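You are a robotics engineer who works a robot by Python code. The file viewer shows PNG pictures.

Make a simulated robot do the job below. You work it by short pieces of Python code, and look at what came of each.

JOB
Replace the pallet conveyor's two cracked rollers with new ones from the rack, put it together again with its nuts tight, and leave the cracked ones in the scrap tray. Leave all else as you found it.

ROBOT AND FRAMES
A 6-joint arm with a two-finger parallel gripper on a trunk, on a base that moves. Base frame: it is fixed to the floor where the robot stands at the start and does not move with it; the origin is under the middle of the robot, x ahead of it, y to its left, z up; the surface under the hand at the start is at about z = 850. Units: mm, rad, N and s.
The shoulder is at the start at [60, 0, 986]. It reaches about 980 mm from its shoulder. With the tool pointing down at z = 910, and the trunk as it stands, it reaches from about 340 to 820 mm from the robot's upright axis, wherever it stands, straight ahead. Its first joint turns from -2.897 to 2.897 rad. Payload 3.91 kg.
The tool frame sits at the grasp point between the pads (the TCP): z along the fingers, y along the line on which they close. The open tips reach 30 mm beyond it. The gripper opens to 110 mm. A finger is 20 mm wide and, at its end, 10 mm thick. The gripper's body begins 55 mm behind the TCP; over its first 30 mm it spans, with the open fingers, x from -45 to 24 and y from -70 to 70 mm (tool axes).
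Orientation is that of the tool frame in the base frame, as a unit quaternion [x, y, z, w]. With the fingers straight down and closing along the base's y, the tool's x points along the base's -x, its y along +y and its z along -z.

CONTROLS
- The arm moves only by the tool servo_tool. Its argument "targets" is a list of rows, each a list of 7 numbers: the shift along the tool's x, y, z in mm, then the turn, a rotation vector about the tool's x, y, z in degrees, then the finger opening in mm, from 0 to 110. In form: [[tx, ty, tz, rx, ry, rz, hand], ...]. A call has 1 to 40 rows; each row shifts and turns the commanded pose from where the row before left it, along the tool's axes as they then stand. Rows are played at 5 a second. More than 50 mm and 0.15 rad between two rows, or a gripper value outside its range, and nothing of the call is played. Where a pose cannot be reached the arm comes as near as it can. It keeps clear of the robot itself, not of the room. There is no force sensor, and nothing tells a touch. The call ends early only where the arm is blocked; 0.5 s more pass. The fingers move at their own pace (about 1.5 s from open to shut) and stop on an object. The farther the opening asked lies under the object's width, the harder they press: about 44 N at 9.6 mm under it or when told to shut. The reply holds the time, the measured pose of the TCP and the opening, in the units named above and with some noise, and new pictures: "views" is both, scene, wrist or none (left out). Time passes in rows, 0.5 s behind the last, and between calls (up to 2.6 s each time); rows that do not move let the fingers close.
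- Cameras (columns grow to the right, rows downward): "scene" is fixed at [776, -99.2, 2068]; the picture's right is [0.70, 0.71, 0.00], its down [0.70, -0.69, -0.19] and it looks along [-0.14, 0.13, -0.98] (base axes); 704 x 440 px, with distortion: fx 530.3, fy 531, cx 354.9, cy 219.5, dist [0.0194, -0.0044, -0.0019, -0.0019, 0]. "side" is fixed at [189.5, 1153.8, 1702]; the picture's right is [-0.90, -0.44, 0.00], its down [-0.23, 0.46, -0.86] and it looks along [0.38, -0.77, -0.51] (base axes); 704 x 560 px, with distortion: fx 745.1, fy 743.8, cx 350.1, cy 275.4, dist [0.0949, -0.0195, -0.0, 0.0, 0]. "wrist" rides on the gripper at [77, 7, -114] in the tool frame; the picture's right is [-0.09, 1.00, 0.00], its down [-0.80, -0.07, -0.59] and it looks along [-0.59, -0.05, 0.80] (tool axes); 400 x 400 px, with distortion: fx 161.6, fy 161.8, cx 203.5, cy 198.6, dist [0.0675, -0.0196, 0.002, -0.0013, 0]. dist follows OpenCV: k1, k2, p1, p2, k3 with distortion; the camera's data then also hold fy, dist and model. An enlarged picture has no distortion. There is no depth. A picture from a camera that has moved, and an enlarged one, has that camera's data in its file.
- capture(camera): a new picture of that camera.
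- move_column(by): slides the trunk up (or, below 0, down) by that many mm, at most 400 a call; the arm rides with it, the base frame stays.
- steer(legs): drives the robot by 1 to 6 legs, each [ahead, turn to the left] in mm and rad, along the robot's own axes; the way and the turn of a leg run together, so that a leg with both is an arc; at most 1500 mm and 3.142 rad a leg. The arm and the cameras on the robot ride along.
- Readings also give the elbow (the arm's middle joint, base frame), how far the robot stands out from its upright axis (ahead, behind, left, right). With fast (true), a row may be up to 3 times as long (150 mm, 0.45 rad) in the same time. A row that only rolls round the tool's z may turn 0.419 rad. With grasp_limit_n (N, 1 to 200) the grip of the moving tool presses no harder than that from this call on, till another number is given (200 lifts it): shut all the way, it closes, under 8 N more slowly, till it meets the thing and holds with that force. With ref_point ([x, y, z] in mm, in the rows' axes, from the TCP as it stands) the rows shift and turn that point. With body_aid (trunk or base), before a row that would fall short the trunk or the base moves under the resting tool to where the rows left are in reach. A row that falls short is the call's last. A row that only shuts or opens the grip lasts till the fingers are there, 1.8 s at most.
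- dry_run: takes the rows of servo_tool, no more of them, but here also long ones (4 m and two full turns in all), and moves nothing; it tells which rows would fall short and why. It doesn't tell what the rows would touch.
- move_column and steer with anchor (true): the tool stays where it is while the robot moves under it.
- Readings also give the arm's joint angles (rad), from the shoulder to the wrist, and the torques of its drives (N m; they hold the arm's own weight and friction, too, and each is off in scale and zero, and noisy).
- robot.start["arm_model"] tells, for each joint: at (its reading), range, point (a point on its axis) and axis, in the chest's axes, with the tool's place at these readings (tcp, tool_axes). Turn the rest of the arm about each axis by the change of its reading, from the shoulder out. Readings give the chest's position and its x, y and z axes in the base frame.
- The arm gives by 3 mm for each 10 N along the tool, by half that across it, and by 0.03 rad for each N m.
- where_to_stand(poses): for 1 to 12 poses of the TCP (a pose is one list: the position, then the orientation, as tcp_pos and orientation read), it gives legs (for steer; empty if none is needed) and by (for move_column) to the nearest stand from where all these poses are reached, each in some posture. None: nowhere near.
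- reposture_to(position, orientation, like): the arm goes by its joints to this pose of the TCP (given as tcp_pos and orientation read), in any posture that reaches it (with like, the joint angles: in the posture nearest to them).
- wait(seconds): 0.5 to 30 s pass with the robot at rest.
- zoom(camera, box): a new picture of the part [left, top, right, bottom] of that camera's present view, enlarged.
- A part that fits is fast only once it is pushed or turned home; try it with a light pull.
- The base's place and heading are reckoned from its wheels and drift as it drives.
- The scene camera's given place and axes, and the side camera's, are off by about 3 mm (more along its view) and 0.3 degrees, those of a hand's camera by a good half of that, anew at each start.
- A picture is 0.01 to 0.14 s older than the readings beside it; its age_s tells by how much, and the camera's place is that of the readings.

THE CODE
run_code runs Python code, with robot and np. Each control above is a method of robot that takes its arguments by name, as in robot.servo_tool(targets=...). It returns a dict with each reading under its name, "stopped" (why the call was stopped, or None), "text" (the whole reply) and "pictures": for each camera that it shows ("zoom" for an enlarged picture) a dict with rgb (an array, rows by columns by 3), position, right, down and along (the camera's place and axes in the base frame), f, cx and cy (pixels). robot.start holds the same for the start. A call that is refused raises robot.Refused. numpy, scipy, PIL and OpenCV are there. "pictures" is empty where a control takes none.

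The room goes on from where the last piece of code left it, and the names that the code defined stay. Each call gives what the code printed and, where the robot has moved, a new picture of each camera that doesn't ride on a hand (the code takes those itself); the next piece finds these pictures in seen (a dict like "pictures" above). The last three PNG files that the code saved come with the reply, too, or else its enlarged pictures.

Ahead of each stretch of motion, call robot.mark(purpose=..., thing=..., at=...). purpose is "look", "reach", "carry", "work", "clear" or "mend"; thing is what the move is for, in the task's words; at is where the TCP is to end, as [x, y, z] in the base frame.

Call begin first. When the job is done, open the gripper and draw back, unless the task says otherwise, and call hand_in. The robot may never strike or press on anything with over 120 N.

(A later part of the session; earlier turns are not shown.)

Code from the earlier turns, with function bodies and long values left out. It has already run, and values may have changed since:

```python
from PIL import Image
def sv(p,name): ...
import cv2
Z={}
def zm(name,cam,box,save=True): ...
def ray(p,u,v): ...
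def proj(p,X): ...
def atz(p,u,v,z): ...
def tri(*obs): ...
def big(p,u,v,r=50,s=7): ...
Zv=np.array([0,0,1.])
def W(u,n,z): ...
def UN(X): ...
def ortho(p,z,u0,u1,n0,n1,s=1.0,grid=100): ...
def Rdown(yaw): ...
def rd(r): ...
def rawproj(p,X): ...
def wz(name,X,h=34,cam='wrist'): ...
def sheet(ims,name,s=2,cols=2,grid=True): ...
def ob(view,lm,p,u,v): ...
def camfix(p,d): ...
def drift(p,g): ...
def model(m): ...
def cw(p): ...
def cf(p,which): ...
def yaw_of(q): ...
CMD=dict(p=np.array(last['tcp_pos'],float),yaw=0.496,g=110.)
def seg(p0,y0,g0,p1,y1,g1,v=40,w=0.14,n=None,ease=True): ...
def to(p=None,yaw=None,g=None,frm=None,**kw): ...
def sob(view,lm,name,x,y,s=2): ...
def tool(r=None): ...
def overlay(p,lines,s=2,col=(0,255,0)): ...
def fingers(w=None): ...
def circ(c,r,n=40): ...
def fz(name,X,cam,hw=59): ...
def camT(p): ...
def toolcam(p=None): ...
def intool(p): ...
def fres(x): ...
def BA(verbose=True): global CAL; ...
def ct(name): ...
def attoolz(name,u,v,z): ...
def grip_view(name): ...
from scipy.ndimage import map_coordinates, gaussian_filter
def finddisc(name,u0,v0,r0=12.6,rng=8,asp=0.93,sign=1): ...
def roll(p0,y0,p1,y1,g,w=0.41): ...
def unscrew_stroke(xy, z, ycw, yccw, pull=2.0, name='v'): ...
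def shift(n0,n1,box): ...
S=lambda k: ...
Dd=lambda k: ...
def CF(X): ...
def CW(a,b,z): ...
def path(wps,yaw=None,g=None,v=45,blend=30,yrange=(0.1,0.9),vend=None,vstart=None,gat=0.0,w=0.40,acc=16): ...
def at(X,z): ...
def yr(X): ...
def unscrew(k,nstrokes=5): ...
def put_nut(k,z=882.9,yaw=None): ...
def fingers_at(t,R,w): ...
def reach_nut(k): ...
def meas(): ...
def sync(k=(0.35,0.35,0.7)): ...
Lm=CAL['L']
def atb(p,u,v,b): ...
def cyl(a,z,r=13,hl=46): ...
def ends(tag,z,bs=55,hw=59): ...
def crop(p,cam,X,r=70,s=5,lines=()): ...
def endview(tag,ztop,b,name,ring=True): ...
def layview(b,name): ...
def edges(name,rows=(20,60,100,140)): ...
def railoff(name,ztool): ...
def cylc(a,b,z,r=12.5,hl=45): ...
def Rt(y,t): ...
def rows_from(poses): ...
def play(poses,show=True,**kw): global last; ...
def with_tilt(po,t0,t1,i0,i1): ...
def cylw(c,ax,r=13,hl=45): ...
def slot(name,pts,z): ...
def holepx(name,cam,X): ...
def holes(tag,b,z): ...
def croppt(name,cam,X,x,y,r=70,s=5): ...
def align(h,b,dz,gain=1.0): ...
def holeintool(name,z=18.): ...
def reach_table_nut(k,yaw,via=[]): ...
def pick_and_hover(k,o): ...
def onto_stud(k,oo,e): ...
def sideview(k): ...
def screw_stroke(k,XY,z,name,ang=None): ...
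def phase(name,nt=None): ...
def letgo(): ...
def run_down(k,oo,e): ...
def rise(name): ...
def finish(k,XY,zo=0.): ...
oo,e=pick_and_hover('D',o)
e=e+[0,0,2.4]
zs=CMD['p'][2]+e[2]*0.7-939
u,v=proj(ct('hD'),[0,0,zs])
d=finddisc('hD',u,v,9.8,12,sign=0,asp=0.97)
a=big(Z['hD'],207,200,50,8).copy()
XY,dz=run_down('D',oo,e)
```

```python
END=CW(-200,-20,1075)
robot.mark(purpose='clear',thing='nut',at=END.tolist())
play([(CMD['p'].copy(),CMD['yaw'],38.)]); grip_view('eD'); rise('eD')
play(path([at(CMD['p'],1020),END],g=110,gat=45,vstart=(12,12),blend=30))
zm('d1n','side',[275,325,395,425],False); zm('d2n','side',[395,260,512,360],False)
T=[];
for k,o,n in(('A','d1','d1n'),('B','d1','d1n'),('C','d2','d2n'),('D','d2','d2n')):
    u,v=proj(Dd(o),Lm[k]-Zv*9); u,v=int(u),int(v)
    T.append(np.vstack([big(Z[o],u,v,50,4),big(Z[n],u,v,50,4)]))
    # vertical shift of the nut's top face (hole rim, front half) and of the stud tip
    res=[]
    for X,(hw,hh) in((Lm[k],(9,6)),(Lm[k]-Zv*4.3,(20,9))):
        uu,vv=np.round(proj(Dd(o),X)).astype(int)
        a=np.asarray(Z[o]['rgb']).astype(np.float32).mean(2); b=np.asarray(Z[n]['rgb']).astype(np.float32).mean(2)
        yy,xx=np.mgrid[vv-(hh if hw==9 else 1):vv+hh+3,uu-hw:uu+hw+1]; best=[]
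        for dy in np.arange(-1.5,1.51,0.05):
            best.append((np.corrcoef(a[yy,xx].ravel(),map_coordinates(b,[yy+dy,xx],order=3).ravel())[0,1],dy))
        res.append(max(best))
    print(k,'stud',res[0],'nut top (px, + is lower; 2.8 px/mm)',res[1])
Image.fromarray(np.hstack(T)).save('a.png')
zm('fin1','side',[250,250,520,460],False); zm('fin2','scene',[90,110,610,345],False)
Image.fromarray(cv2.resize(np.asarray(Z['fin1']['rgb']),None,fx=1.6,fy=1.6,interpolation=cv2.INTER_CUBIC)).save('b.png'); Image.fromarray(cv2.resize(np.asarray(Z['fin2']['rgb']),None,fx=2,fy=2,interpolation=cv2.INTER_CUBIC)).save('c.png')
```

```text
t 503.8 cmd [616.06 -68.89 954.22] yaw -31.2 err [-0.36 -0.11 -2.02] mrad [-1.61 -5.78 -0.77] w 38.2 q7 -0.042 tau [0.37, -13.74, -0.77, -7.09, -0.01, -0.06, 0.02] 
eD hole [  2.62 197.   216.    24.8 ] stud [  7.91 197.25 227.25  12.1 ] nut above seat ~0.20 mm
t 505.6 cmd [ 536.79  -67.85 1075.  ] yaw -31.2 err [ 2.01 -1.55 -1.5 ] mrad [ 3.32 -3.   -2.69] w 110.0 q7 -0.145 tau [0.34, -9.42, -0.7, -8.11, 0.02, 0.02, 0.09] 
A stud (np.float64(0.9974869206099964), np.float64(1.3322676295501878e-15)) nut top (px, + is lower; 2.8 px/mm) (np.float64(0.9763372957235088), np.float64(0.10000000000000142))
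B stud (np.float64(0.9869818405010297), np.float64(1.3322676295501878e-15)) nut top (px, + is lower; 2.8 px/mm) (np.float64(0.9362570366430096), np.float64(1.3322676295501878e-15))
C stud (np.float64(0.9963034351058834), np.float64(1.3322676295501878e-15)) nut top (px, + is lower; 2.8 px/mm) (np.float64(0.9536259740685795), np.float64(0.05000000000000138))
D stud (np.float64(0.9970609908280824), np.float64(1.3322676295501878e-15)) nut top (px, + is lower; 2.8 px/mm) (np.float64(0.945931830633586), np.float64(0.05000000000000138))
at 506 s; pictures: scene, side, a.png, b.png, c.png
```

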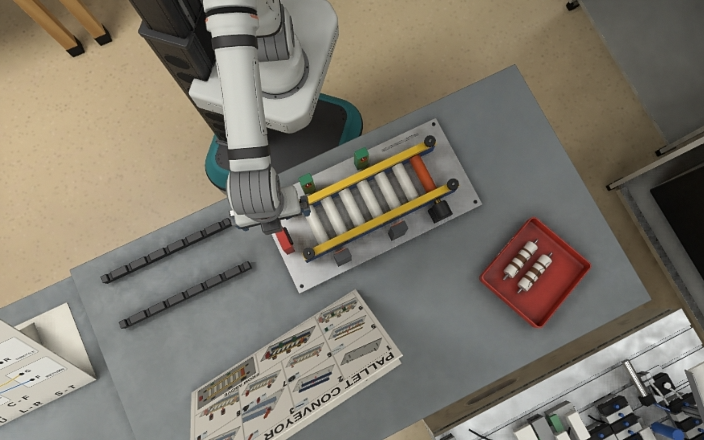

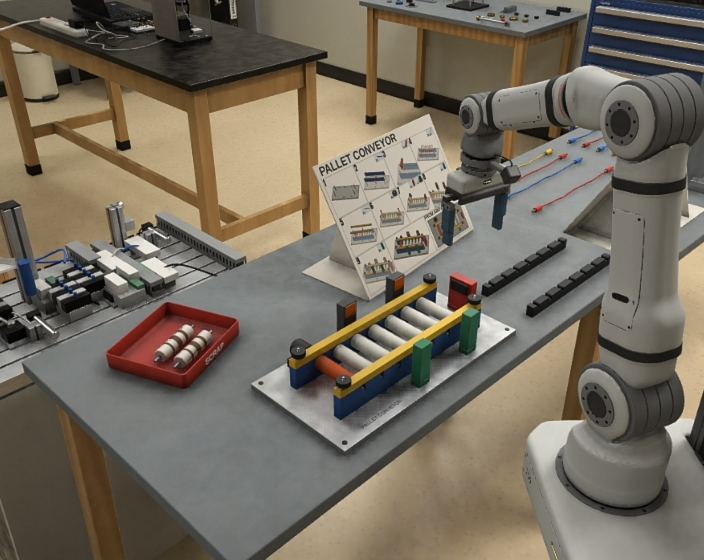

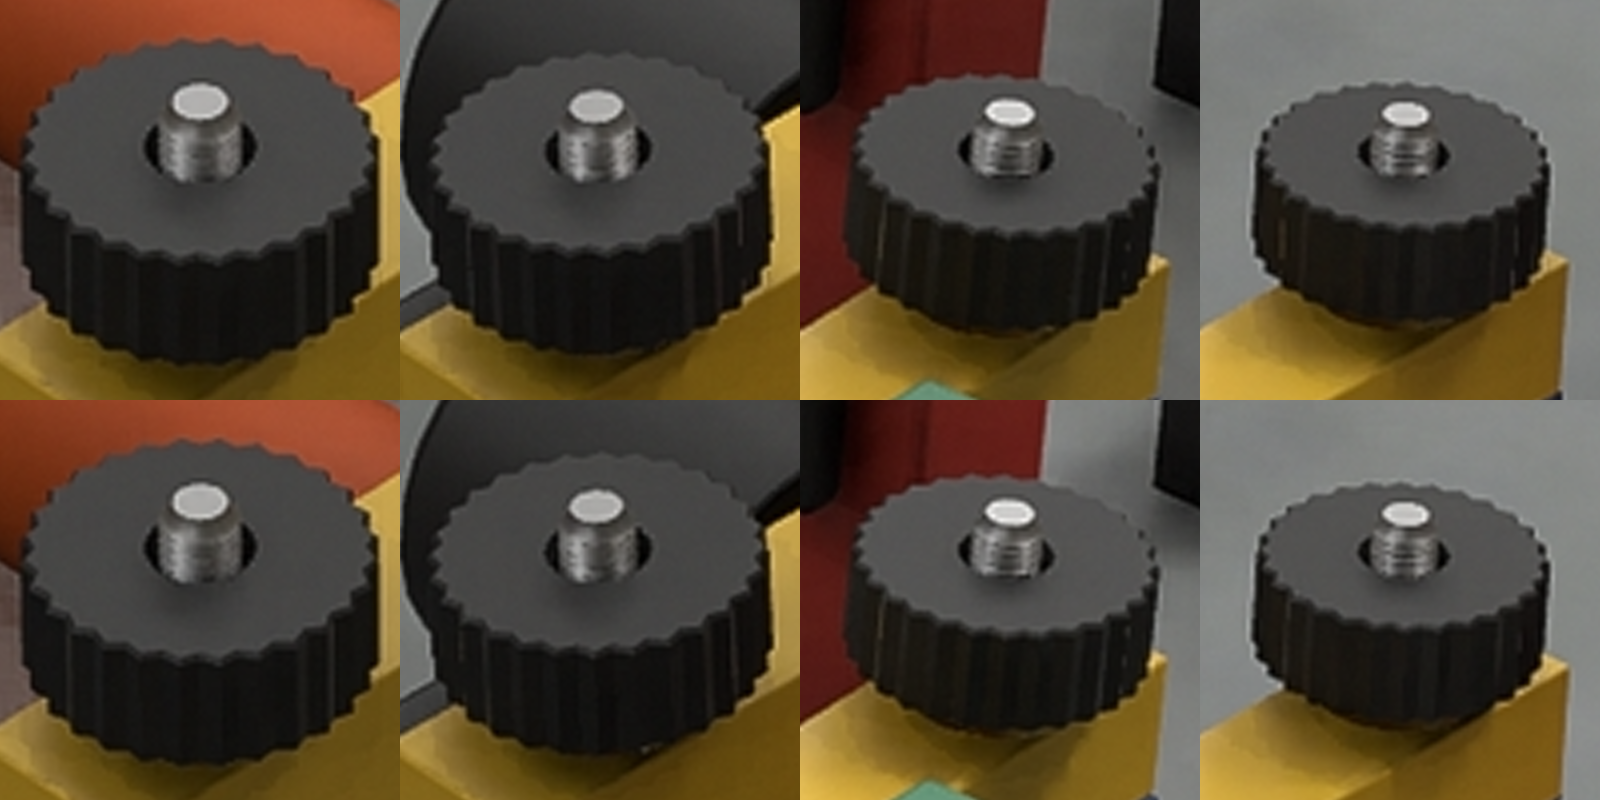

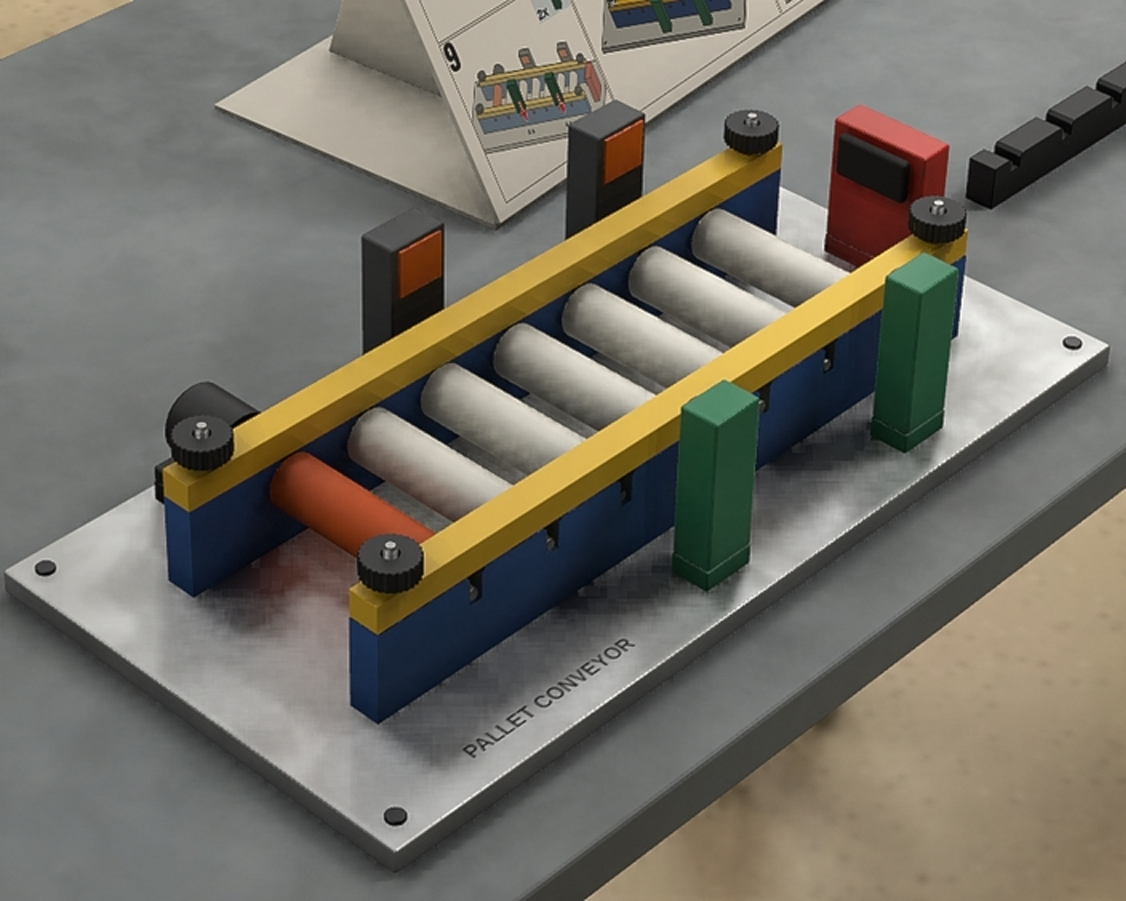

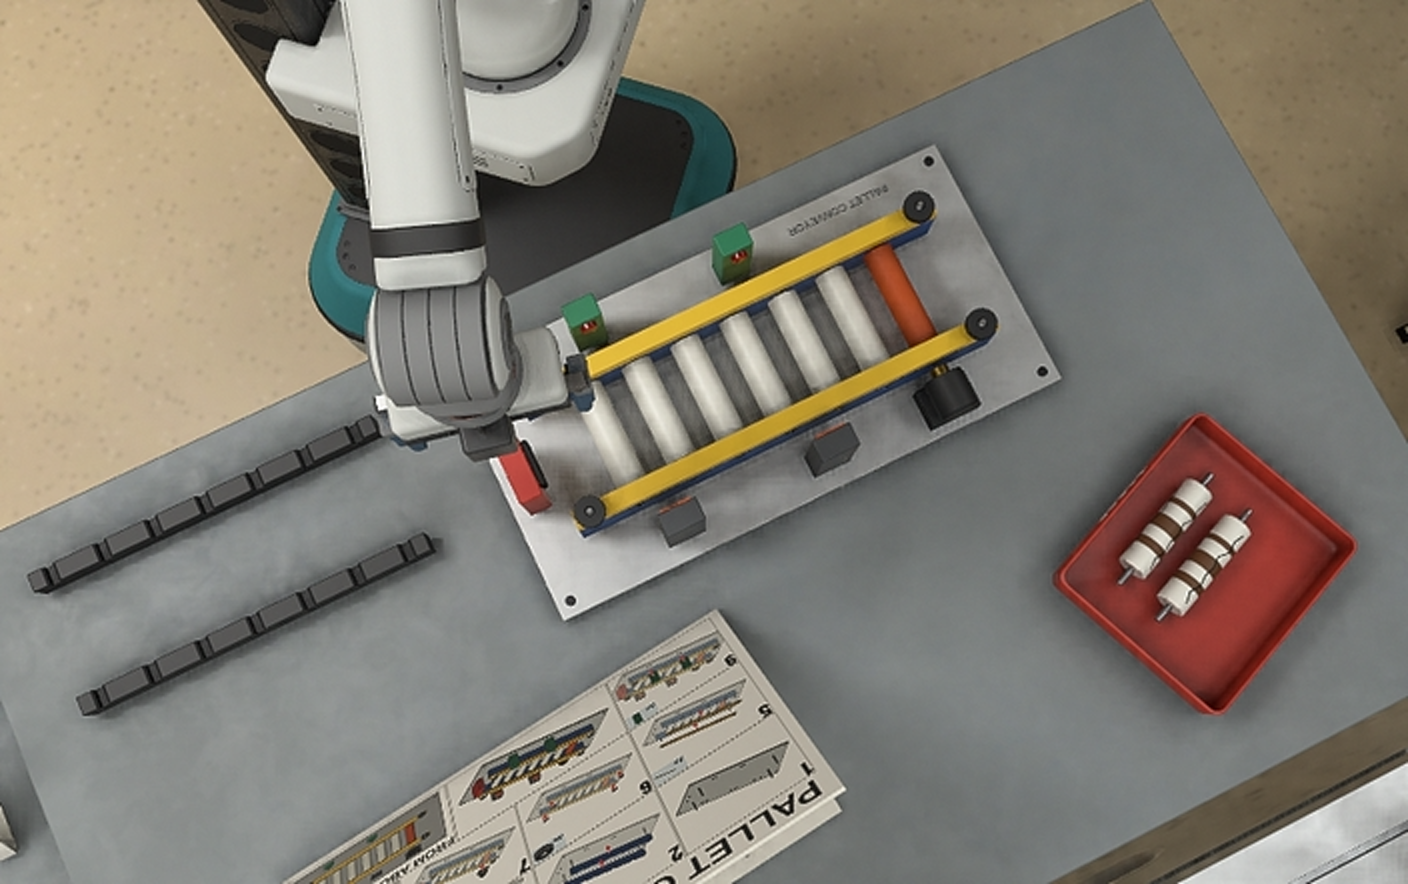

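Request:
hand_in()

```text
Handed in.
```

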